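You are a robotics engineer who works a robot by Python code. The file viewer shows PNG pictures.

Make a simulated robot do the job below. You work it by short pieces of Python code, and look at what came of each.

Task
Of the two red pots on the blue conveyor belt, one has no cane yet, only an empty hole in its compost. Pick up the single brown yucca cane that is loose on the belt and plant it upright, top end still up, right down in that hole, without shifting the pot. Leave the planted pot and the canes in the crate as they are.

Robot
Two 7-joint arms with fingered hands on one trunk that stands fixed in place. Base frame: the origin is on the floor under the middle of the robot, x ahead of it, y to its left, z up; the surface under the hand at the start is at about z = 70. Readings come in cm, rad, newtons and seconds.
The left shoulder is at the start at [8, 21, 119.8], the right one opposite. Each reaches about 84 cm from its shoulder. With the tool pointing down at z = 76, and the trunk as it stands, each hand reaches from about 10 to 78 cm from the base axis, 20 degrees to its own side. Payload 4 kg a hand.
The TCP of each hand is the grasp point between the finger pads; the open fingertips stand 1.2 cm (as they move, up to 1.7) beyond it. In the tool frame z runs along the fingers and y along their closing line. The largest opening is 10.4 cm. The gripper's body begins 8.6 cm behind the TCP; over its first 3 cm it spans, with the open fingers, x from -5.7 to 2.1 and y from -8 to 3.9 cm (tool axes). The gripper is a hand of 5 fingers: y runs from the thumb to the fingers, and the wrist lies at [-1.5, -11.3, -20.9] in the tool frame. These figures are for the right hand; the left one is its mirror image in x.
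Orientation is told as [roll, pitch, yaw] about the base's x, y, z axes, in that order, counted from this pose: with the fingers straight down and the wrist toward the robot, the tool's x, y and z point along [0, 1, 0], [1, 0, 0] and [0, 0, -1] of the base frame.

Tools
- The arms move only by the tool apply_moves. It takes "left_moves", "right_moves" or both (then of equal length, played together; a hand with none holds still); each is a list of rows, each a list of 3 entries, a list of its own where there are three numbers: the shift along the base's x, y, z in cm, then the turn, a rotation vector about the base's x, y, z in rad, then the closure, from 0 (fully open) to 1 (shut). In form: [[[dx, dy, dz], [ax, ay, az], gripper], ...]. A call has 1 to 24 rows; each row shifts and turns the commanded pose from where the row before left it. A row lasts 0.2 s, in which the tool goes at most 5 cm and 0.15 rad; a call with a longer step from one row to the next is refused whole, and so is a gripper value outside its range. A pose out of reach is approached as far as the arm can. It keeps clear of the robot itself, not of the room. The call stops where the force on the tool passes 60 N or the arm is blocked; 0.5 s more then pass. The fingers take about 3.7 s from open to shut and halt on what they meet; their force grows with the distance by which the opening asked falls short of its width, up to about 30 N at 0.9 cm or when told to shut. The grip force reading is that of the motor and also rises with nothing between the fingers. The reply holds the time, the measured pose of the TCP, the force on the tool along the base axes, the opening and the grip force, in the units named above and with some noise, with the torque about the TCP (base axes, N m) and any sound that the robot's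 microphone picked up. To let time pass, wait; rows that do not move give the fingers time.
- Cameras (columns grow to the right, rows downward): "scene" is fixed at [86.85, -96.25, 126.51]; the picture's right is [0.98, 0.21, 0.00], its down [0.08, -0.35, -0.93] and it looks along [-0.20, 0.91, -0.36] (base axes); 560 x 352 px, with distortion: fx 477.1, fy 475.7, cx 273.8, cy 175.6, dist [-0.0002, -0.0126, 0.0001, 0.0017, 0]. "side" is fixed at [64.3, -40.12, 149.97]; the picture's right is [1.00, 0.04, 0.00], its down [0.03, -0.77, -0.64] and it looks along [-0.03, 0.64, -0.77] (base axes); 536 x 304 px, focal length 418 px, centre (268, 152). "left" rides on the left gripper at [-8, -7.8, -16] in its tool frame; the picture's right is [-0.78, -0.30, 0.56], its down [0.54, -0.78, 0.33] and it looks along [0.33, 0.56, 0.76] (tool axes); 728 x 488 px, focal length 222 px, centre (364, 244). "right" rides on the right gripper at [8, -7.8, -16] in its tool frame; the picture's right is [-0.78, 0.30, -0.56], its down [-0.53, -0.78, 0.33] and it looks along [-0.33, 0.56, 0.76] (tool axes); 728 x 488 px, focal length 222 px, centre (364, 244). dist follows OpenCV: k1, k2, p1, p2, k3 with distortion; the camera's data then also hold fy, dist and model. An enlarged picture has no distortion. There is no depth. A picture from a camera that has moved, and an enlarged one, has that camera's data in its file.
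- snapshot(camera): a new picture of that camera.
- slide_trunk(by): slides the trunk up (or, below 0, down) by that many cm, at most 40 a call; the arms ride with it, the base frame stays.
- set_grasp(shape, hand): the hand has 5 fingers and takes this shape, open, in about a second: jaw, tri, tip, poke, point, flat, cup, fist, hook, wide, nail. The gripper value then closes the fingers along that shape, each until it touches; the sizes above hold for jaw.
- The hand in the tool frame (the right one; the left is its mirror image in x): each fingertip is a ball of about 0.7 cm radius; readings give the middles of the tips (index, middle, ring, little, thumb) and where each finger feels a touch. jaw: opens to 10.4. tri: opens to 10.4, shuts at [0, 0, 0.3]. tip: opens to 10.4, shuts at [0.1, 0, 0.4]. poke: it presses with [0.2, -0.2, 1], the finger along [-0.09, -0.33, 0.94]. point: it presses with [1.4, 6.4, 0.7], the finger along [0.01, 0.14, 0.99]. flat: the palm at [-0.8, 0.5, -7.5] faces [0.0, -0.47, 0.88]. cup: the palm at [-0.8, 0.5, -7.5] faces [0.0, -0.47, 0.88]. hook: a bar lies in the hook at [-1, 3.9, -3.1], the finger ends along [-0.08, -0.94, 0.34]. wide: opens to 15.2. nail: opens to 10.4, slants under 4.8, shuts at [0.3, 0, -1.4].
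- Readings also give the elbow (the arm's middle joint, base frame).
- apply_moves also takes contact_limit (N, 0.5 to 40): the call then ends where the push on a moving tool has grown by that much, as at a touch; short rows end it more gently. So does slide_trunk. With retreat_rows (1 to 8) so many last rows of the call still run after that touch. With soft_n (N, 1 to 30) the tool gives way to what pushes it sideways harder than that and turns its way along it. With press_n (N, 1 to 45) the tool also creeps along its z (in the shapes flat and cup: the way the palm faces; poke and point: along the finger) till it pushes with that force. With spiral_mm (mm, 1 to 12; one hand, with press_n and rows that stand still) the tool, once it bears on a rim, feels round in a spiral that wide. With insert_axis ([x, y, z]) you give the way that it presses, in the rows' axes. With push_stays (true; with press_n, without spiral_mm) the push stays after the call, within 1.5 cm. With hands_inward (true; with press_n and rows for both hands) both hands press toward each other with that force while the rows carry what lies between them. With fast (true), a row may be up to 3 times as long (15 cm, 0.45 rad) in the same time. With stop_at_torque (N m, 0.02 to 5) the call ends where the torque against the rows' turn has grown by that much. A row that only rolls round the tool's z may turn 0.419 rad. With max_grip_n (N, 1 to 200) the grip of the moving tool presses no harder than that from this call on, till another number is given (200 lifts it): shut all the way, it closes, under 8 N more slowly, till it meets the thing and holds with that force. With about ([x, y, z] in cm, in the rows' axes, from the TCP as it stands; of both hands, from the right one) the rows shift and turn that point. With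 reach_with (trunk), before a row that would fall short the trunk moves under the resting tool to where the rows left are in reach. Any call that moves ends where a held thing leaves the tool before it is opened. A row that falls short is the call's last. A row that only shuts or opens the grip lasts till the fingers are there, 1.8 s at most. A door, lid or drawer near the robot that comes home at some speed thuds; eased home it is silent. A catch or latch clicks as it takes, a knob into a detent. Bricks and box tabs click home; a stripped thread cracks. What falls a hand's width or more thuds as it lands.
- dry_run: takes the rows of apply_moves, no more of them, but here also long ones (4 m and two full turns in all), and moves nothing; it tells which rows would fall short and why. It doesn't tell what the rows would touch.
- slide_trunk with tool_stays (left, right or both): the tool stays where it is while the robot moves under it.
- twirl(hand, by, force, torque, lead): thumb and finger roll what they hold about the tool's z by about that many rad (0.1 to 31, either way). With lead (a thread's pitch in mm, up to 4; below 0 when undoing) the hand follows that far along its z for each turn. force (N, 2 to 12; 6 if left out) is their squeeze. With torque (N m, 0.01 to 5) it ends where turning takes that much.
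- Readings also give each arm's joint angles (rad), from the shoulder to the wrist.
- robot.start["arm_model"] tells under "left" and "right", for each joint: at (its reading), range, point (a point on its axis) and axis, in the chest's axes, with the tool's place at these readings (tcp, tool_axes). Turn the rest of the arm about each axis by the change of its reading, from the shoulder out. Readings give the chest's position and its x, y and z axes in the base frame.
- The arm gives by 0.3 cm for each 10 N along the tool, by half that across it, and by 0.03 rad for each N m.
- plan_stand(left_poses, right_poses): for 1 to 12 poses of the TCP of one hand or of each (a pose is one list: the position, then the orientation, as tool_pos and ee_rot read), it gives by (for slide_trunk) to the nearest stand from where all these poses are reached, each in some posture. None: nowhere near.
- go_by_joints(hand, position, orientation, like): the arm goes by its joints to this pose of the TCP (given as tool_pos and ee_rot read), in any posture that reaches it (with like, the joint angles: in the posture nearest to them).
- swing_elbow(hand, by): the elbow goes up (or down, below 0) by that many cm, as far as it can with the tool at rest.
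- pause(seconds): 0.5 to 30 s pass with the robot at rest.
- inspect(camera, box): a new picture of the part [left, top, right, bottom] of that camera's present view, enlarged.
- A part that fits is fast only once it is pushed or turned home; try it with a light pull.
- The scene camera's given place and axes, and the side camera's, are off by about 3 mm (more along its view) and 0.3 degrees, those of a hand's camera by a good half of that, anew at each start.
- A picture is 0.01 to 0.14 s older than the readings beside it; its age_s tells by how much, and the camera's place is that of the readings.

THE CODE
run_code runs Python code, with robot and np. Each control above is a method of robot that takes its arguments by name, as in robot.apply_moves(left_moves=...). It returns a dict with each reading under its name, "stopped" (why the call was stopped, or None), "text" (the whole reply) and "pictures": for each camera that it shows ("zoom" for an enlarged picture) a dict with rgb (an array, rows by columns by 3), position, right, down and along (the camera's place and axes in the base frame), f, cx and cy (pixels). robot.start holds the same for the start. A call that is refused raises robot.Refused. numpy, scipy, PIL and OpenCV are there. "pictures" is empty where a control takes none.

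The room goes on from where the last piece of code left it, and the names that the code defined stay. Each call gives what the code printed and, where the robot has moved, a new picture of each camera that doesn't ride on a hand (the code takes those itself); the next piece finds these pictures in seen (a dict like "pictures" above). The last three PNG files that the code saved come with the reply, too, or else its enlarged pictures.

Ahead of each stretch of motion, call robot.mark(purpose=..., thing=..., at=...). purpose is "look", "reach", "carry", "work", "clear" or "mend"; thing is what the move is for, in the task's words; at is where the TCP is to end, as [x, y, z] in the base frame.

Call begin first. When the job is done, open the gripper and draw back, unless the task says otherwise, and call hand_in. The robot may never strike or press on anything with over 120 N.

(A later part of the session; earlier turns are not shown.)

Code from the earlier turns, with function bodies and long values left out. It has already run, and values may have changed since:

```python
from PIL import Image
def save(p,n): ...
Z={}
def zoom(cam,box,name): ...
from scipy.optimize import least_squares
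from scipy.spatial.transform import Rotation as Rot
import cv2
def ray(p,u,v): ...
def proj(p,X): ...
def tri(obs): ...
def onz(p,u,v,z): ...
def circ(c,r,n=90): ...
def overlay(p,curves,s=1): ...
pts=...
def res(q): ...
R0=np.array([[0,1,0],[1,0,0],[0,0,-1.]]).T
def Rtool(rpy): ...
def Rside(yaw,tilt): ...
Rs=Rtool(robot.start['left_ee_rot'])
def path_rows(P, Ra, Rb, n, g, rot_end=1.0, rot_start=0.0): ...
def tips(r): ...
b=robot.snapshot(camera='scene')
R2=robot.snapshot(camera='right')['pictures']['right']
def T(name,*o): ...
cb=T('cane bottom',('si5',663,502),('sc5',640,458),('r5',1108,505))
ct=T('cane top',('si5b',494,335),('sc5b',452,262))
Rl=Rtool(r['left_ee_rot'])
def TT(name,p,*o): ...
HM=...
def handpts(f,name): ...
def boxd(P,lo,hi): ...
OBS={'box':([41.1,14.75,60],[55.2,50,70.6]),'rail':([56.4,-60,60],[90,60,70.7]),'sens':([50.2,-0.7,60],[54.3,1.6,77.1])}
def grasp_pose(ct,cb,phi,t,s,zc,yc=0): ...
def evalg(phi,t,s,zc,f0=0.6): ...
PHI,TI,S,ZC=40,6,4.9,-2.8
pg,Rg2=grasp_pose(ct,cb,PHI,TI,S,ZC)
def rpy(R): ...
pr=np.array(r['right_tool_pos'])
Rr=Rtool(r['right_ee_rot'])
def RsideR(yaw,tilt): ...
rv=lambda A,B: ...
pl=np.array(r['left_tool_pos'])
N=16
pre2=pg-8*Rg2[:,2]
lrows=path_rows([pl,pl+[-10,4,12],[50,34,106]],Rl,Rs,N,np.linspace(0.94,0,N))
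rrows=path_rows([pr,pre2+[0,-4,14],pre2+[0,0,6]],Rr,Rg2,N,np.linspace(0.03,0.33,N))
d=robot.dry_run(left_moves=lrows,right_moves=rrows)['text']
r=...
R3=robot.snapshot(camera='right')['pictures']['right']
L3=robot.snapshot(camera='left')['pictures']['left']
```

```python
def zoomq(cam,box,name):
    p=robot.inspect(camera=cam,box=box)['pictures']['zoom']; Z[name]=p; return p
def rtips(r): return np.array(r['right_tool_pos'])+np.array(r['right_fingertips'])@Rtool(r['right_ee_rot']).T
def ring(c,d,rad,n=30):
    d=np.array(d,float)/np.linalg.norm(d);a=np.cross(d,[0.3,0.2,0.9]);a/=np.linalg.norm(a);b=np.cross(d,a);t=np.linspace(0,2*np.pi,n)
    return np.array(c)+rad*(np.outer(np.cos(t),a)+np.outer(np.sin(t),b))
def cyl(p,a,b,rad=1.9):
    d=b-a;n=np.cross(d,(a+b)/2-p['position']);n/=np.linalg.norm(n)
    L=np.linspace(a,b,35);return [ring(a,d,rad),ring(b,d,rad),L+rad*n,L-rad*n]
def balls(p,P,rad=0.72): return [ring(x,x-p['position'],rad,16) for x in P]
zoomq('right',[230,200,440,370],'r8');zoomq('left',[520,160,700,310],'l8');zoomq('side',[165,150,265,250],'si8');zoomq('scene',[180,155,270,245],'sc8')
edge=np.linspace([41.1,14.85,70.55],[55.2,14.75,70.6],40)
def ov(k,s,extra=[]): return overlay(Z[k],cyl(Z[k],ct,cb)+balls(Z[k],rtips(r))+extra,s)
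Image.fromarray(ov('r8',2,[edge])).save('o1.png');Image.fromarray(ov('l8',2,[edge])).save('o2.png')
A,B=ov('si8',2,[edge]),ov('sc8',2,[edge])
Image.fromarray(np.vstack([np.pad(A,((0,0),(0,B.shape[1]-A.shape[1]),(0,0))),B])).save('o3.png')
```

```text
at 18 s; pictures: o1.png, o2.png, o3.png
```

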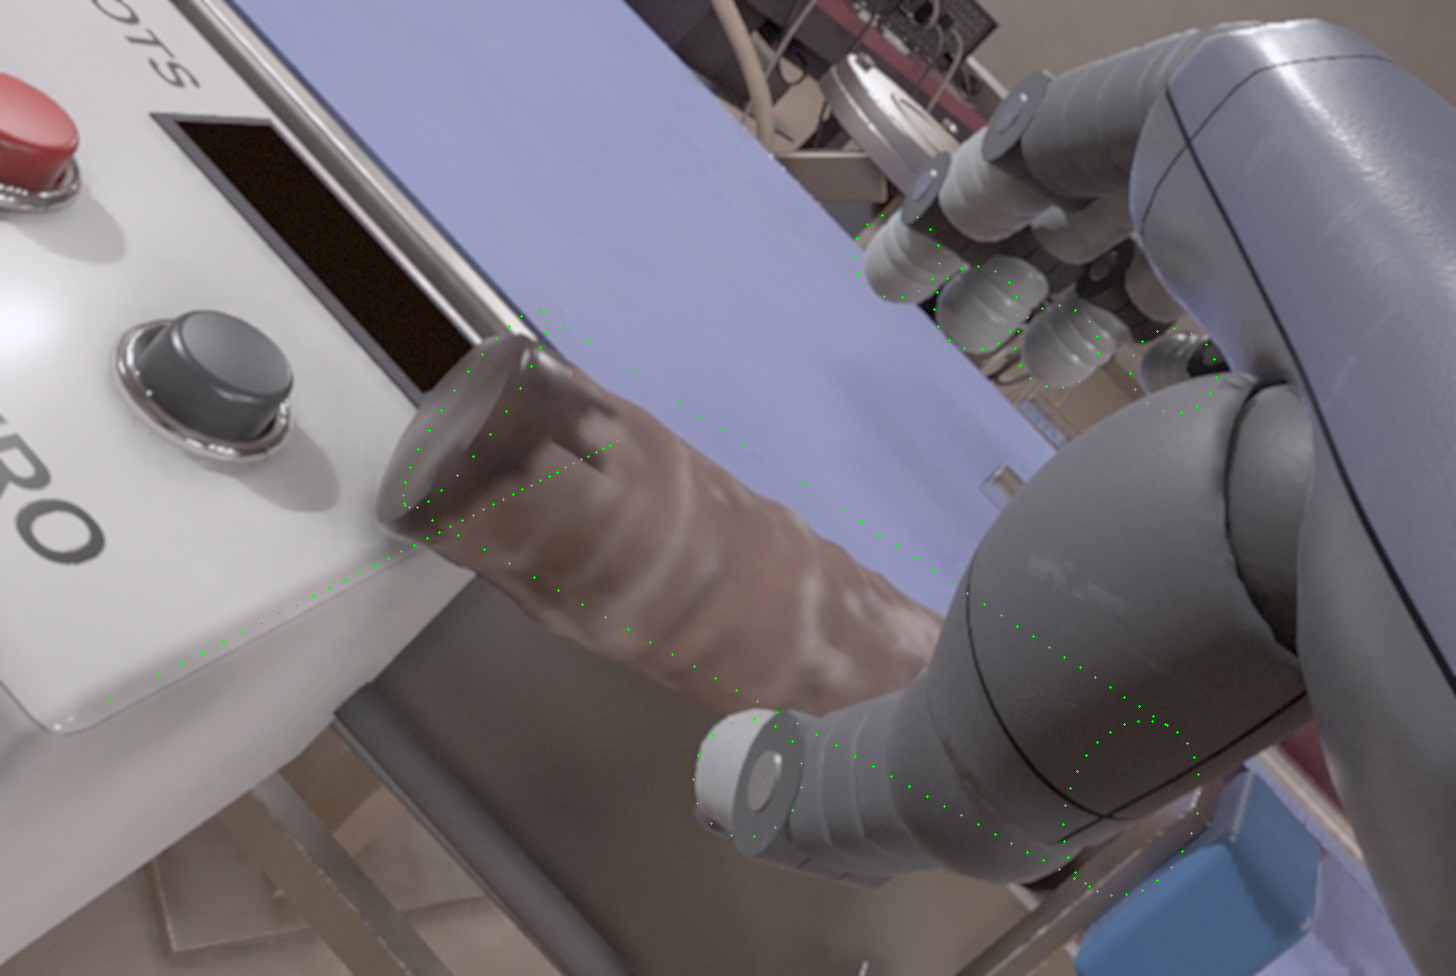

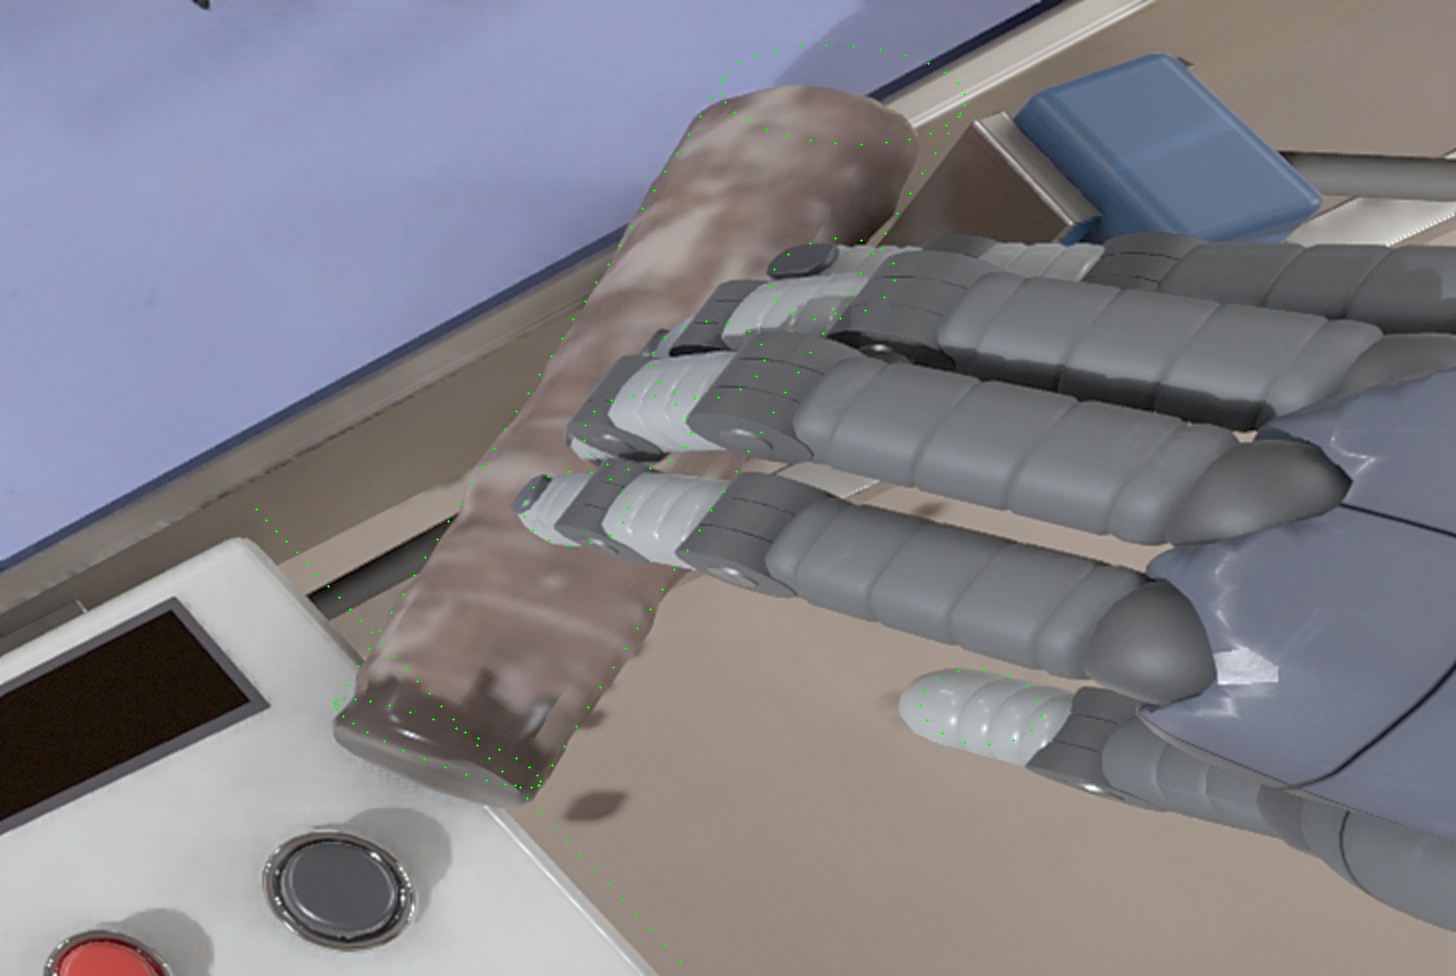

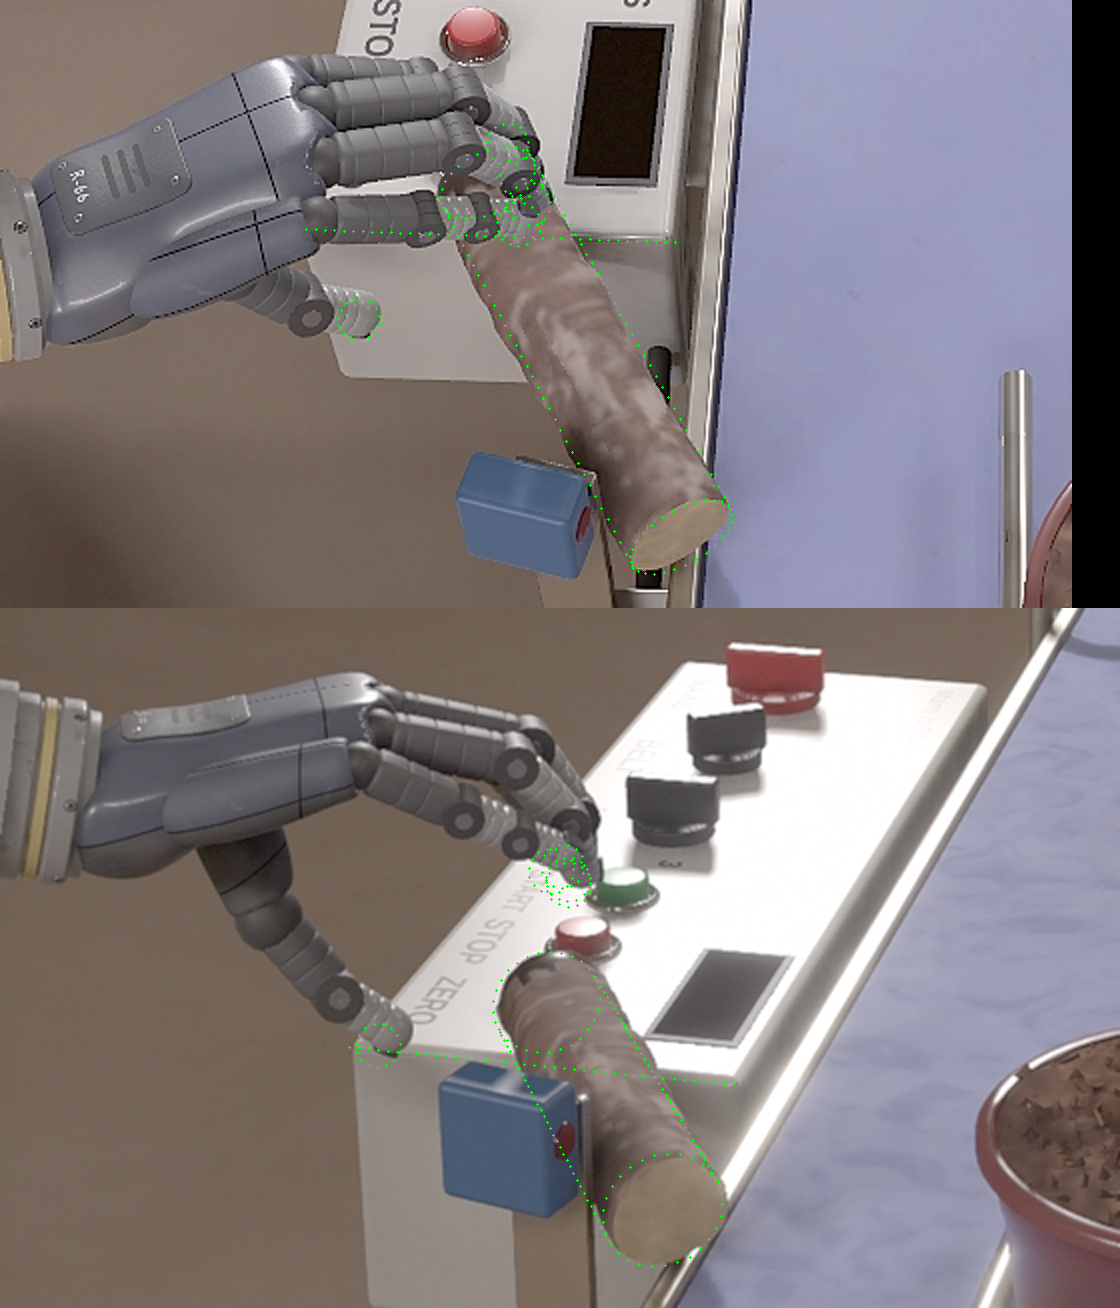

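```python
OFF={'r8':(6,4),'l8':(-22,8),'si8':(-1,-5),'sc8':(10,-13)}
ZC8={}
for k,(du,dv) in OFF.items():
    q=dict(Z[k]);q['cx']=q['cx']+du/2;q['cy']=q['cy']+dv/2;Z[k+'c']=q
ct2=T('top',('r8c',455,426),('l8c',434,762),('sc8c',549,1002-608))
cb2=T('bot',('si8c',679,534),('sc8c',667,1212-608),('l8c',803,135))
T('box corner R',('si8c',673,237),('sc8c',738,1083-608),('l8c',245,538))
T('box corner L',('r8c',55,730),('sc8c',356,1046-608))
edge2=edge+[-0.2,0.1,-0.35]
def ov2(k,s,extra=[]): return overlay(Z[k],cyl(Z[k],ct2,cb2)+balls(Z[k],rtips(r))+extra,s)
Image.fromarray(ov2('r8c',1.5,[edge2])).save('o1.png');Image.fromarray(ov2('l8c',1.5,[edge2])).save('o2.png')
A,B=ov2('si8c',2,[edge2]),ov2('sc8c',2,[edge2])
Image.fromarray(np.vstack([np.pad(A,((0,0),(0,B.shape[1]-A.shape[1]),(0,0))),B])).save('o3.png')
```

```text
top [47.82 15.77 72.11] [0.15, 0.15, 0.1]
bot [56.5   1.39 72.24] [0.11, 0.05, 0.06]
box corner R [54.93 14.9  70.12] [0.25, 0.06, 0.24]
box corner L [40.87 15.09 69.94] [0.0, 0.0]
at 18 s; pictures: o1.png, o2.png, o3.png
```

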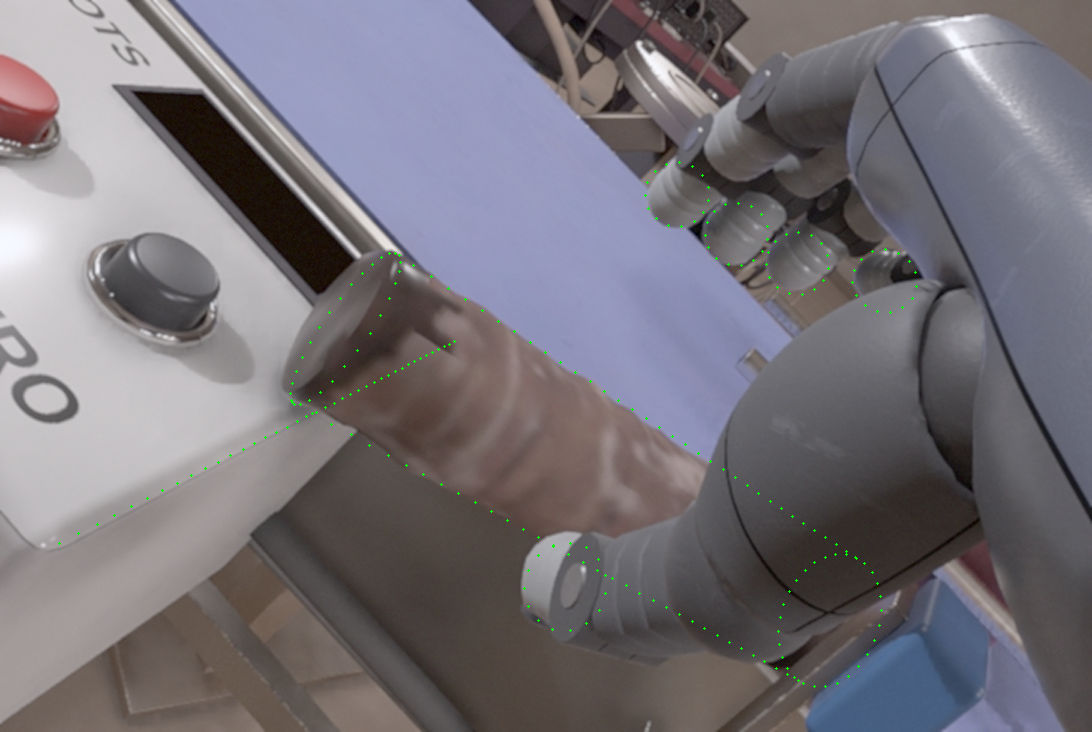

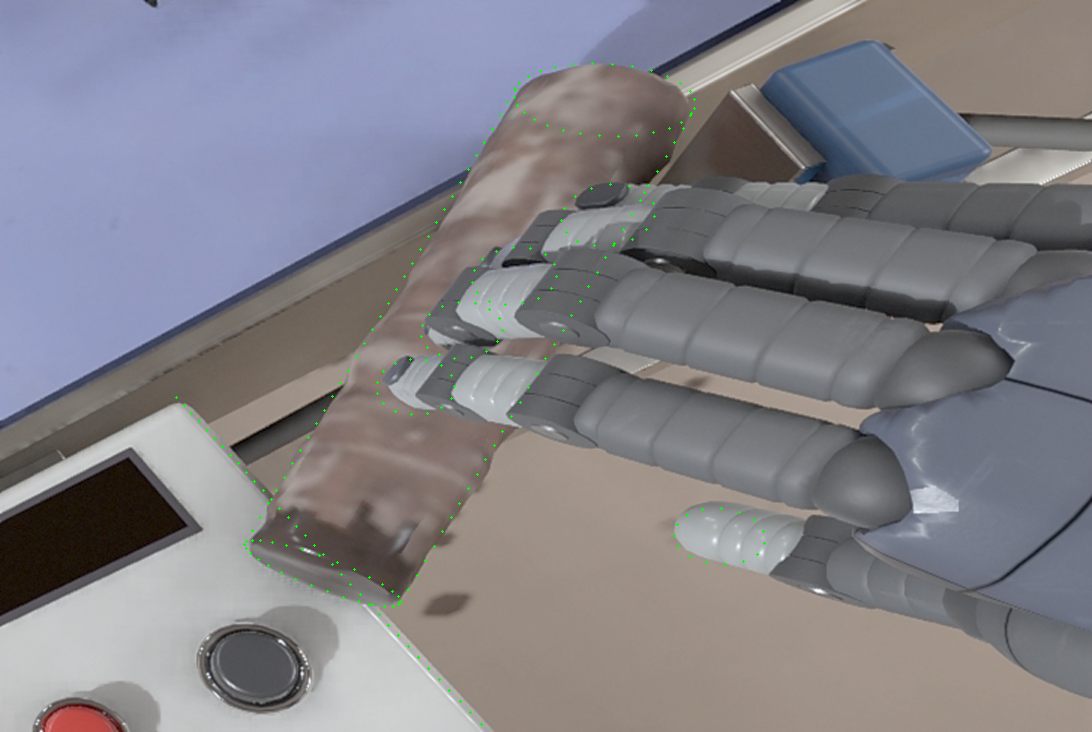

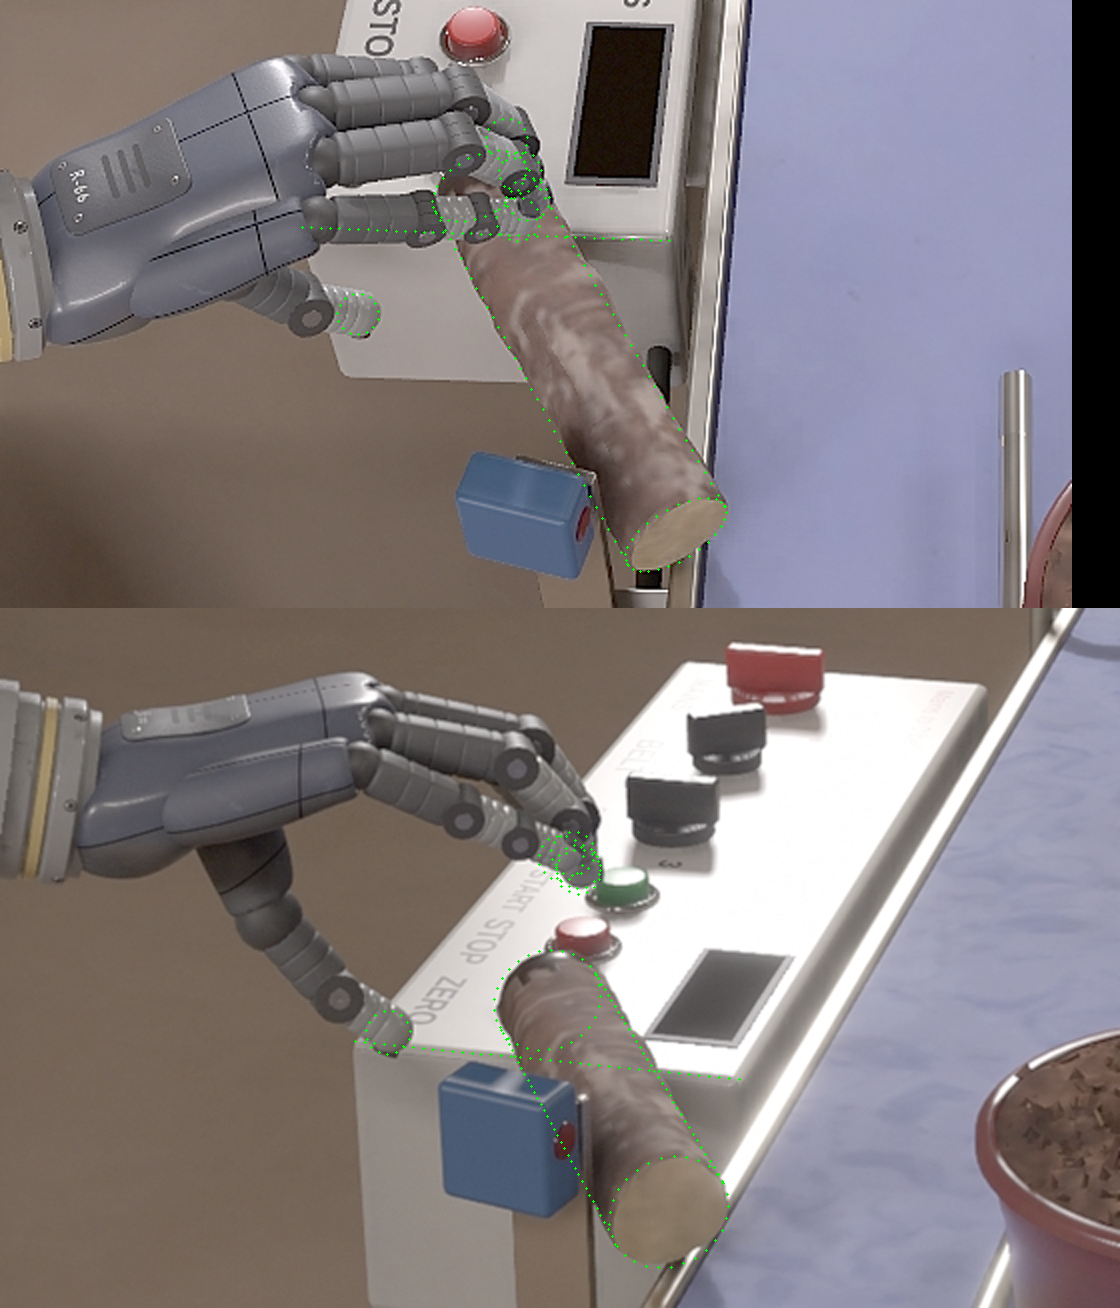

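```python
ct,cb=ct2,cb2
OBS={'box':([40.9,14.85,60],[55.0,50,70.2]),'rail':([56.2,-60,60],[90,60,70.3]),'sens':([50.0,-0.7,60],[54.1,1.8,76.7])}
S=4.8;ZC=-2.9
print(evalg(PHI,TI,S,ZC,0.68))
pg,Rg2=grasp_pose(ct,cb,PHI,TI,S,ZC)
cur=np.array(r['right_tool_pos']);Rc=Rtool(r['right_ee_rot'])
robot.mark(purpose='mend',thing='fallen yucca cane',at=pg.tolist())
r=robot.apply_moves(right_moves=path_rows([cur,pg-5*Rg2[:,2],pg],Rc,Rg2,8,np.linspace(0.33,0.40,8)));print(r['text'],pg)
zoomq('right',[250,180,460,350],'r9');zoomq('left',[520,160,700,310],'l9');zoomq('side',[165,150,265,250],'si9');zoomq('scene',[180,155,270,245],'sc9')
def four(keys,name='o.png',curves=None):
    ims=[overlay(Z[k],curves(k) if curves else [],728/Z[k]['rgb'].shape[1]) for k in keys]
    ims=[np.pad(i[:488,:728],((0,488-min(488,i.shape[0])),(0,728-min(728,i.shape[1])),(0,0))) for i in ims]
    Image.fromarray(np.vstack([np.hstack(ims[:2]),np.hstack(ims[2:])])).save(name)
four(['r9','l9','si9','sc9'])
```

```text
{'idx': (0.28, 0.59, 'box'), 'mid': (0.1, 1.26, 'rail'), 'ring': (0.17, 1.23, 'rail'), 'lit': (0.32, 2.37, 'rail'), 'th': (0.3, 2.58, 'box')}
t: 19.8
left_tool_pos: [49.79, 33.95, 99.8]
left_ee_rot: [-0.006, 0.003, 0.002]
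left_wrist_force: [0.8, 0.7, 0.0]
left_wrist_torque: [0.02, 0.04, 0.01]
left_grip_width: 9.91
left_grip_force: 0.0
left_shape: jaw
left_fingertips: [[-0.51, 5.87, 0.31], [1.15, 5.9, 0.35], [2.77, 5.89, 0.14], [4.33, 5.73, -1.88], [-0.01, -5.97, 0.26]]
left_joint angles: [0.644, 0.902, -0.251, 1.794, 0.499, -2.002, -0.052]
left_elbow: [25.42, 34.92, 93.88]
right_tool_pos: [51.93, 12.3, 69.69]
right_ee_rot: [-0.118, -0.694, 0.552]
right_wrist_force: [-0.3, -0.4, 0.1]
right_wrist_torque: [-0.04, 0.01, -0.01]
right_grip_width: 6.36
right_grip_force: 0.1
right_shape: jaw
right_fingertips: [[0.52, 3.79, 0.39], [-1.08, 3.8, 0.32], [-2.73, 3.91, 0.02], [-4.35, 3.99, -1.24], [-0.01, -3.89, 0.39]]
right_joint angles: [-0.782, 0.187, 0.049, 1.145, -1.604, -0.276, 1.567]
right_elbow: [10.67, -18.56, 83.76]
right joints allow a turn about the tool's z of: [2.618, -0.175]
trunk travel left (down, up): [-51.3, 32.7]
chest position: [0.23, 0.16, 113.68]
chest axes: [[1.0, 0.0, -0.0023], [0.0, 1.0, -0.0011], [0.0023, 0.0011, 1.0]] [52.0541537  12.34057576 69.94372486]
at 20 s; pictures: scene, side, o.png
```

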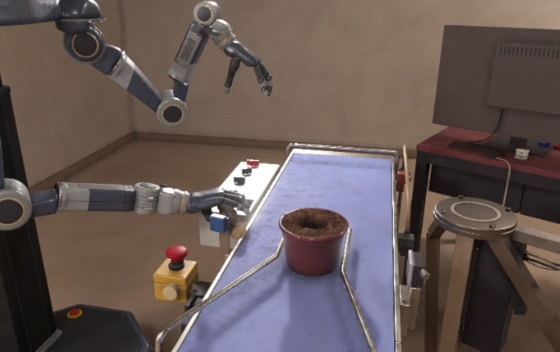

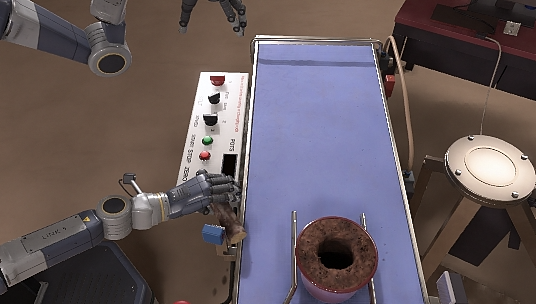

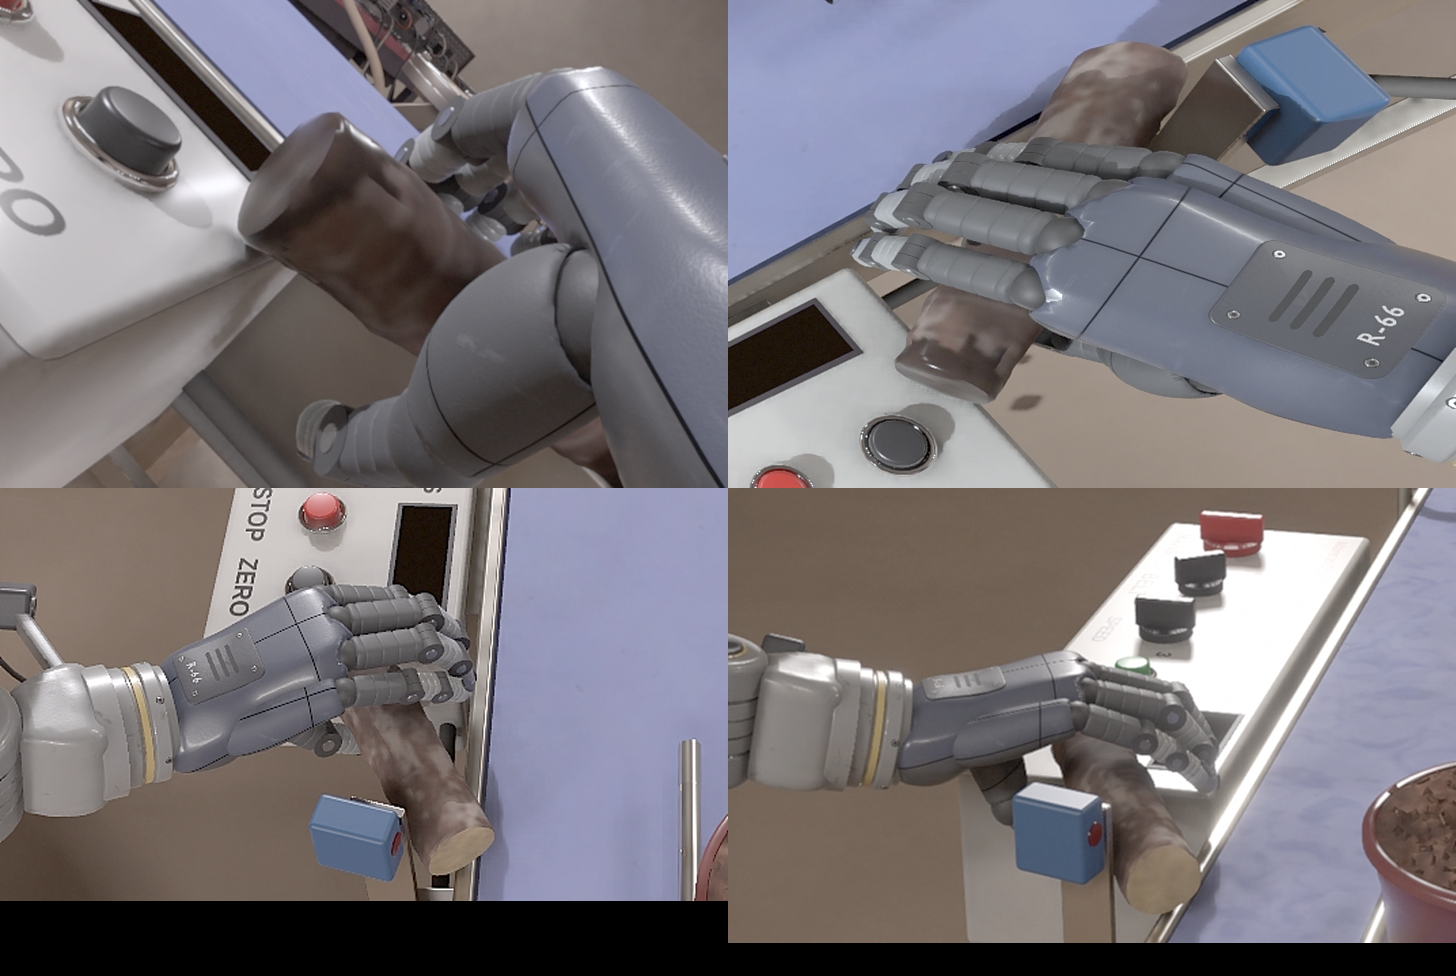

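```python
def show(r): print('stopped:',r['stopped']);print('\n'.join(l for l in r['text'].split('\n') if not l.startswith(('left','chest','trunk'))))
r=robot.apply_moves(right_moves=[[[0.1,0,0.2],[0,0,0],1.0]]+[[[0,0,0],[0,0,0],1.0]]*3,max_grip_n=7.5);show(r)
zoomq('right',[250,180,460,350],'r9');zoomq('left',[520,160,700,310],'l9');zoomq('side',[165,150,265,250],'si9');zoomq('scene',[180,155,270,245],'sc9')
four(['r9','l9','si9','sc9'])
```

```text
stopped: None
t: 21.1
right_tool_pos: [52.03, 12.35, 70.04]
right_ee_rot: [-0.119, -0.694, 0.552]
right_wrist_force: [1.1, 0.3, 1.4]
right_mean force: [0.11, -0.03, 0.38]
right_wrist_torque: [-0.05, 0.02, 0.02]
right_grip_width: 3.16
right_grip_force: 0.1
right_shape: jaw
right_fingertips: [[0.58, 2.21, 0.49], [-1.07, 2.09, 0.38], [-2.8, 2.31, -0.02], [-4.25, 2.06, -1.25], [0.06, -2.64, 0.27]]
right_touch: [-, -, -, [-4.36, 1.69, -1.43], -]
right_joint angles: [-0.782, 0.187, 0.052, 1.15, -1.585, -0.271, 1.545]
right_elbow: [10.67, -18.56, 83.76]
right joints allow a turn about the tool's z of: [2.618, -0.175]
at 21 s; pictures: scene, side, o.png
```

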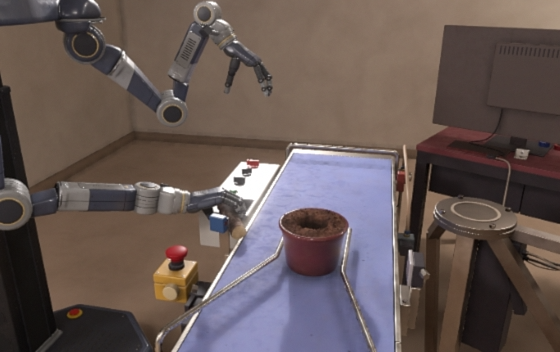

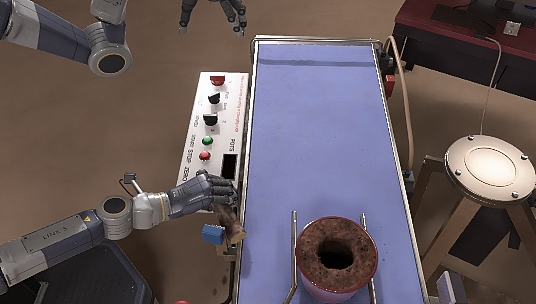

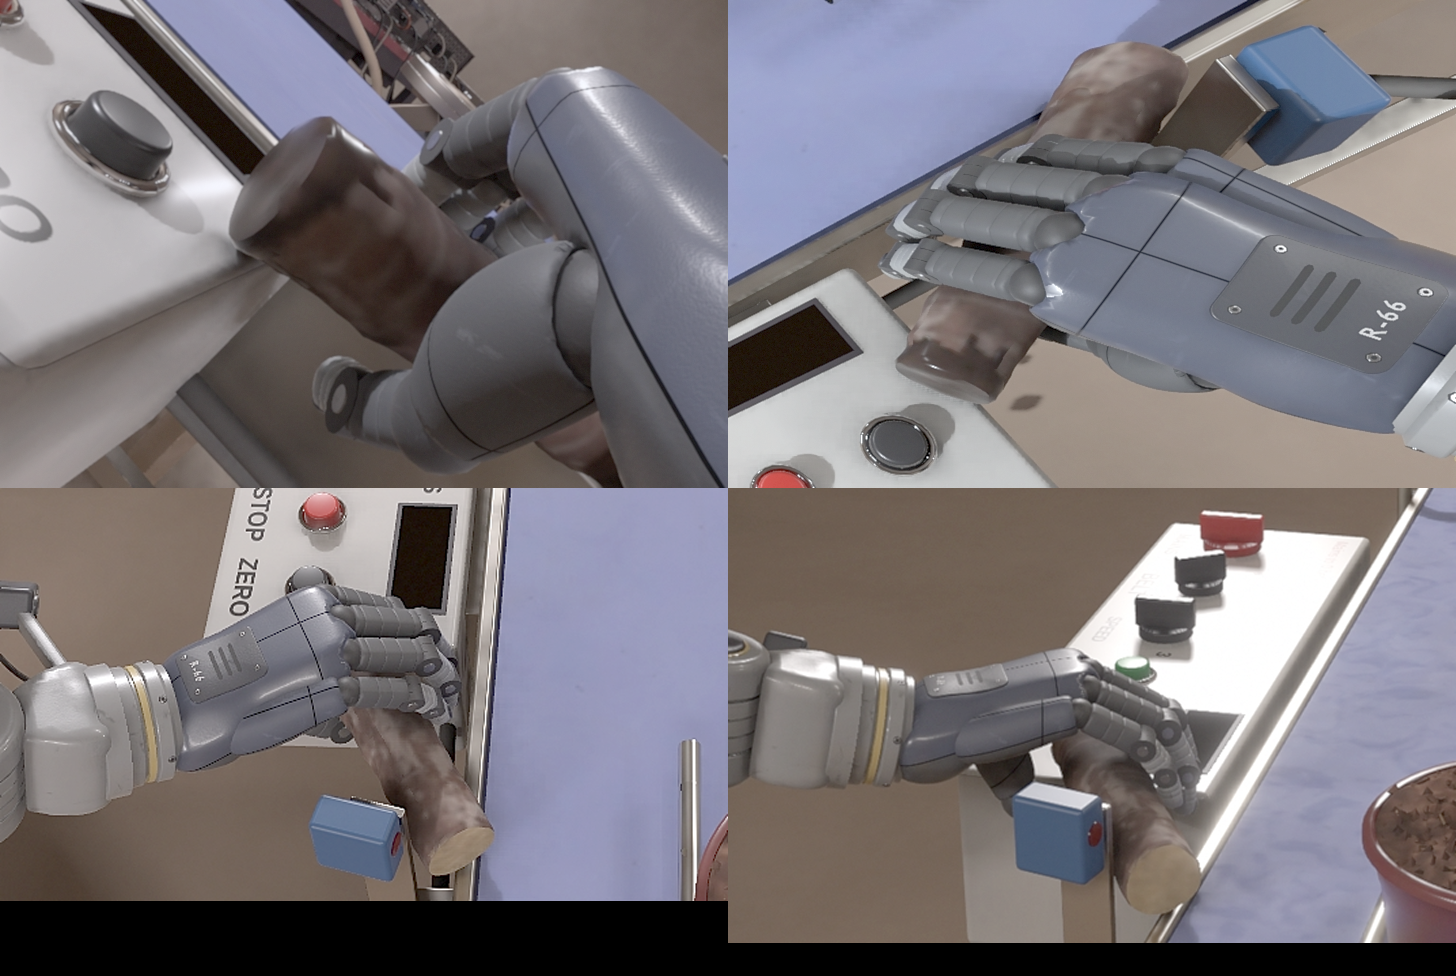

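```python
r=robot.pause(seconds=1.5);show(r)
zoomq('right',[250,180,460,350],'r9');zoomq('left',[520,160,700,310],'l9');zoomq('side',[165,150,265,250],'si9');zoomq('scene',[180,155,270,245],'sc9')
four(['r9','l9','si9','sc9'])
```

```text
stopped: None
t: 22.9
right_tool_pos: [52.07, 12.33, 69.93]
right_ee_rot: [-0.118, -0.694, 0.554]
right_wrist_force: [1.1, 0.3, 0.1]
right_mean force: [0.61, 0.04, 0.04]
right_wrist_torque: [0.0, 0.0, 0.1]
right_grip_width: 1.27
right_grip_force: 7.3
right_shape: jaw
right_fingertips: [[0.63, 1.05, 0.43], [-1.14, 0.52, 0.21], [-2.75, 1.02, 0.06], [-4.31, 2.18, -1.12], [0.0, -1.59, 0.16]]
right_touch: [[0.8, 1.95, -2.37], -, [-3.1, 1.85, -1.45], [-4.12, 1.99, -1.44], [0.01, -2.18, -2.39]]
right_joint angles: [-0.78, 0.187, 0.052, 1.15, -1.59, -0.269, 1.55]
right_elbow: [10.67, -18.56, 83.76]
at 23 s; pictures: scene, side, o.png
```

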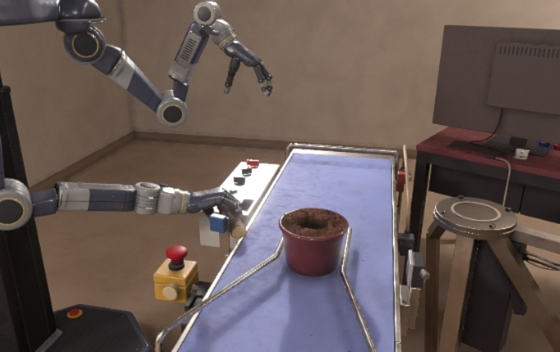

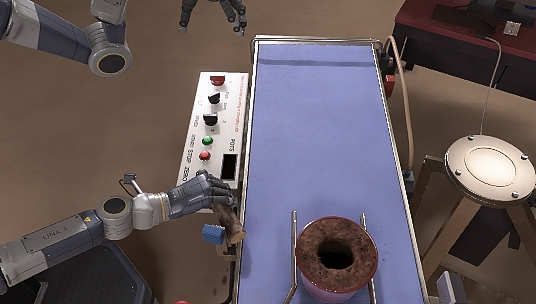

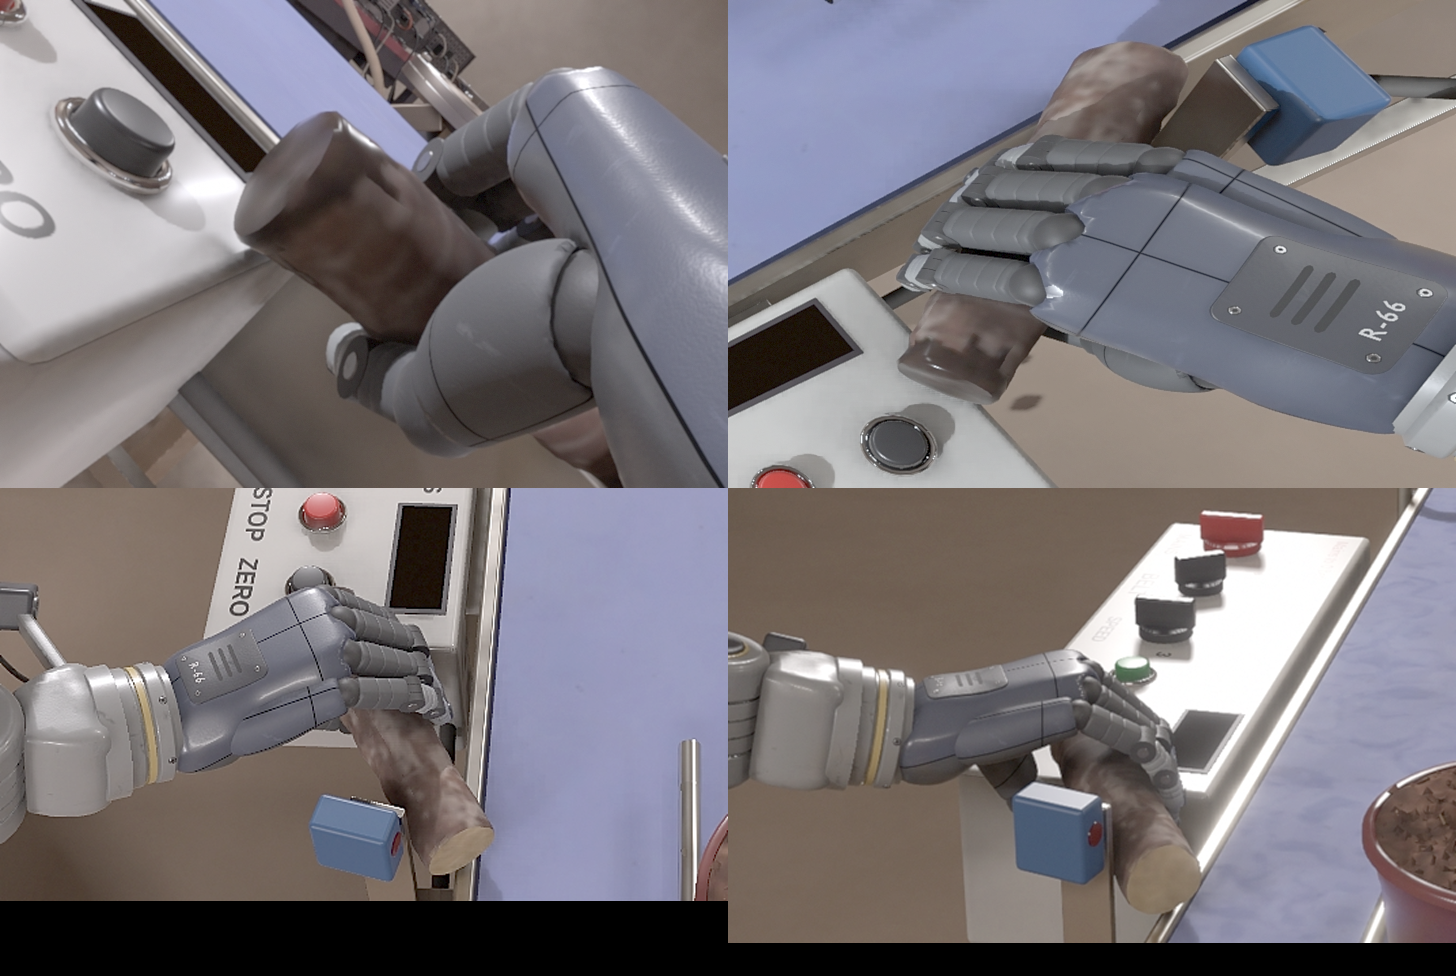

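```python
cur=np.array(r['right_tool_pos']);Rc=Rtool(r['right_ee_rot'])
ct_t=(ct-cur)@Rc;cb_t=(cb-cur)@Rc;print(ct_t,cb_t)
robot.mark(purpose='carry',thing='yucca cane',at=[77.2,-3.1,83.5])
r=robot.apply_moves(right_moves=path_rows([cur,cur+[1.5,0.7,4],cur+[5,0.5,7.5]],Rc,Rc,9,1.0),max_grip_n=11);show(r)
def look4(r,half=13):
    p=np.array(r['right_tool_pos']);R=Rtool(r['right_ee_rot']);a=p+R@ct_t;b=p+R@cb_t;m=(a+b)/2
    zoomq('right',[250,180,490,360],'r')
    for cam,k in [('left','l'),('side','si'),('scene','sc')]:
        P=robot.snapshot(camera=cam)['pictures'][cam];u,v=proj(P,m);hh=half*P['f']/((m-P['position'])@P['along']);H,W=P['rgb'].shape[:2]
        zoomq(cam,[int(max(0,u-hh)),int(max(0,v-hh)),int(min(W,u+hh)),int(min(H,v+hh))],k)
    four(['r','l','si','sc'],curves=lambda k:cyl(Z[k],a,b))
    return a,b
print(look4(r))
```

```text
[ 4.78760496  0.00978867 -3.42133718] [-11.9165445   -0.05215856  -1.65829788]
stopped: None
t: 25.1
right_tool_pos: [57.26, 12.79, 77.42]
right_ee_rot: [-0.114, -0.695, 0.549]
right_wrist_force: [-0.5, 0.6, -1.7]
right_wrist_torque: [0.07, 0.01, -0.02]
right_grip_width: 1.01
right_grip_force: 11.3
right_shape: jaw
right_fingertips: [[0.6, 0.72, 0.13], [-1.01, 0.34, 0.34], [-2.79, 0.71, 0.01], [-4.28, 2.2, -1.23], [0.02, -1.2, 0.18]]
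right_touch: [[1.02, 2.09, -3.76], -, [-3.24, 1.64, -1.49], -, [-0.01, -2.03, -2.97]]
right_joint angles: [-0.668, 0.316, 0.016, 1.248, -0.737, -0.293, 0.665]
right_elbow: [13.65, -16.33, 84.49]
right joints allow a turn about the tool's z of: [2.793, 0.0]
(array([53.02183537, 16.22954955, 79.61869613]), array([61.66497039,  1.8270695 , 79.69312469]))
at 25 s; pictures: scene, side, o.png
```

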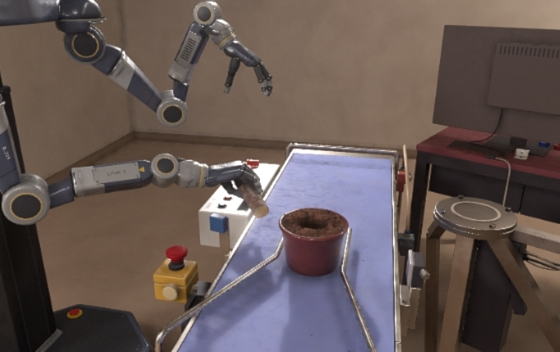

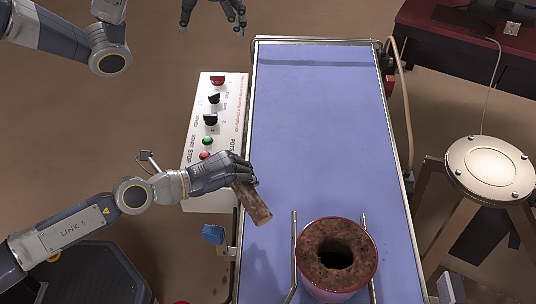

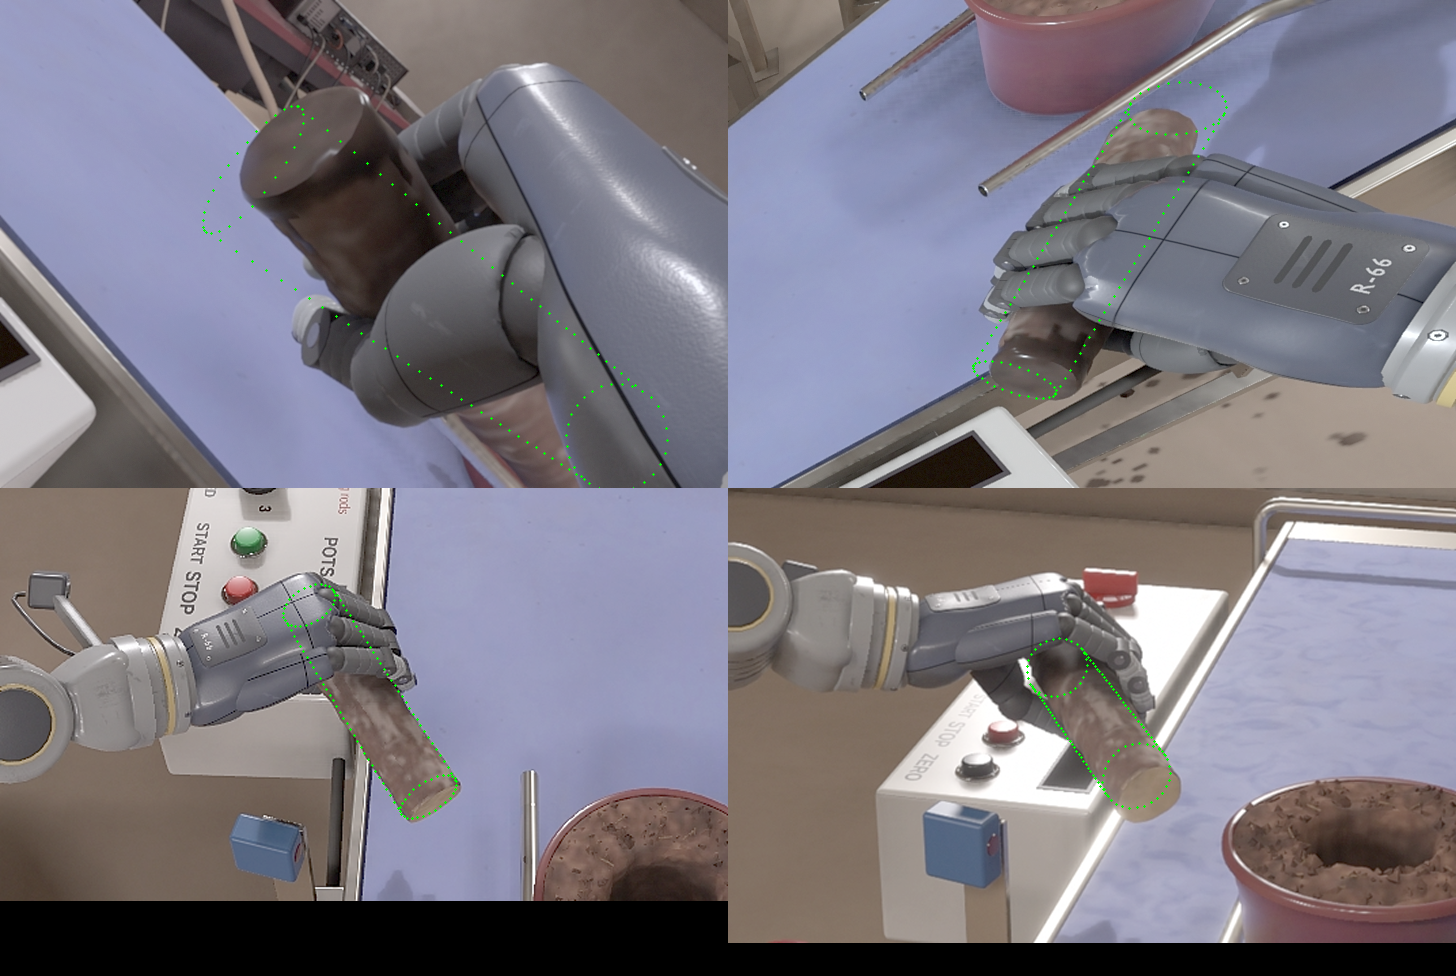

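```python
ANG={k[:-1]:np.array(v)/2/Z[k]['f'] for k,v in OFF.items()}
def cal(p,k):
    q=dict(p);q['cx']=q['cx']+ANG[k][0]*q['f'];q['cy']=q['cy']+ANG[k][1]*q['f'];return q
ORG={'r':(0,0),'l':(728,0),'si':(0,488),'sc':(728,488)}
def T4(name,*o):
    obs=[]
    for k,u,v in o:
        s=728/Z[k]['rgb'].shape[1];obs.append((cal(Z[k],k),(u-ORG[k][0])/s,(v-ORG[k][1])/s))
    X,e=tri(obs);print(name,np.round(X,2),e);return X
a=T4('top',('r',302,143),('l',1028,378));b=T4('bot',('si',435,803),('sc',1149,793),('l',1155,135))
cur=np.array(r['right_tool_pos']);Rc=Rtool(r['right_ee_rot'])
ct_t=(a-cur)@Rc;cb_t=(b-cur)@Rc;print(ct_t,cb_t,np.linalg.norm(a-b))
# pot rim again, with the calibrated cameras
zoomq('left',[500,0,670,140],'l_pot2');zoomq('side',[285,204,385,304],'si_pot2');zoomq('scene',[265,190,365,290],'sc_pot2')
pts2={'sc':pts['sc_pot'],'si':pts['si_pot']};PP={'sc':cal(Z['sc_pot'],'sc'),'si':cal(Z['si_pot'],'si')}
def res2(q):
    C=circ(q[:3],q[3],1500);rr=[]
    for k,P in pts2.items():
        uv=proj(PP[k],C); sc=np.linalg.norm(q[:3]-PP[k]['position'])/PP[k]['f']
        rr+=[cv2.pointPolygonTest(uv.astype(np.float32),(float(x),float(y)),True)*sc+0.3 for x,y in P]
    return np.array(rr)
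s=least_squares(res2,[75.2,-4.9,80,7.2],diff_step=1e-3);print(s.x,np.round(s.fun,2));rim2=s.x
Z['a']=cal(Z['l_pot2'],'l');Z['b']=cal(Z['si_pot2'],'si');Z['c']=cal(Z['sc_pot2'],'sc');Z['d']=cal(Z['r_pot'],'r')
four(['d','a','b','c'],curves=lambda k:[circ(rim2[:3],rim2[3]+0.3),circ(rim2[:3]+[0,0,.2],3.1,40)])
```

```text
top [52.22 15.67 81.1 ] [0.04, 0.04]
bot [61.92  2.05 78.13] [0.17, 0.08, 0.25]
[ 4.53186664  0.20807482 -5.16636769] [-11.69635345  -0.795761    -0.26215821] 16.982758444727356
[75.25384279 -5.06535108 80.01139601  7.19777305] [-0.04  0.12  0.02  0.03  0.02  0.02 -0.06  0.05  0.08 -0.13 -0.06  0.03
  0.08 -0.11 -0.13  0.07]
at 25 s; pictures: o.png
```

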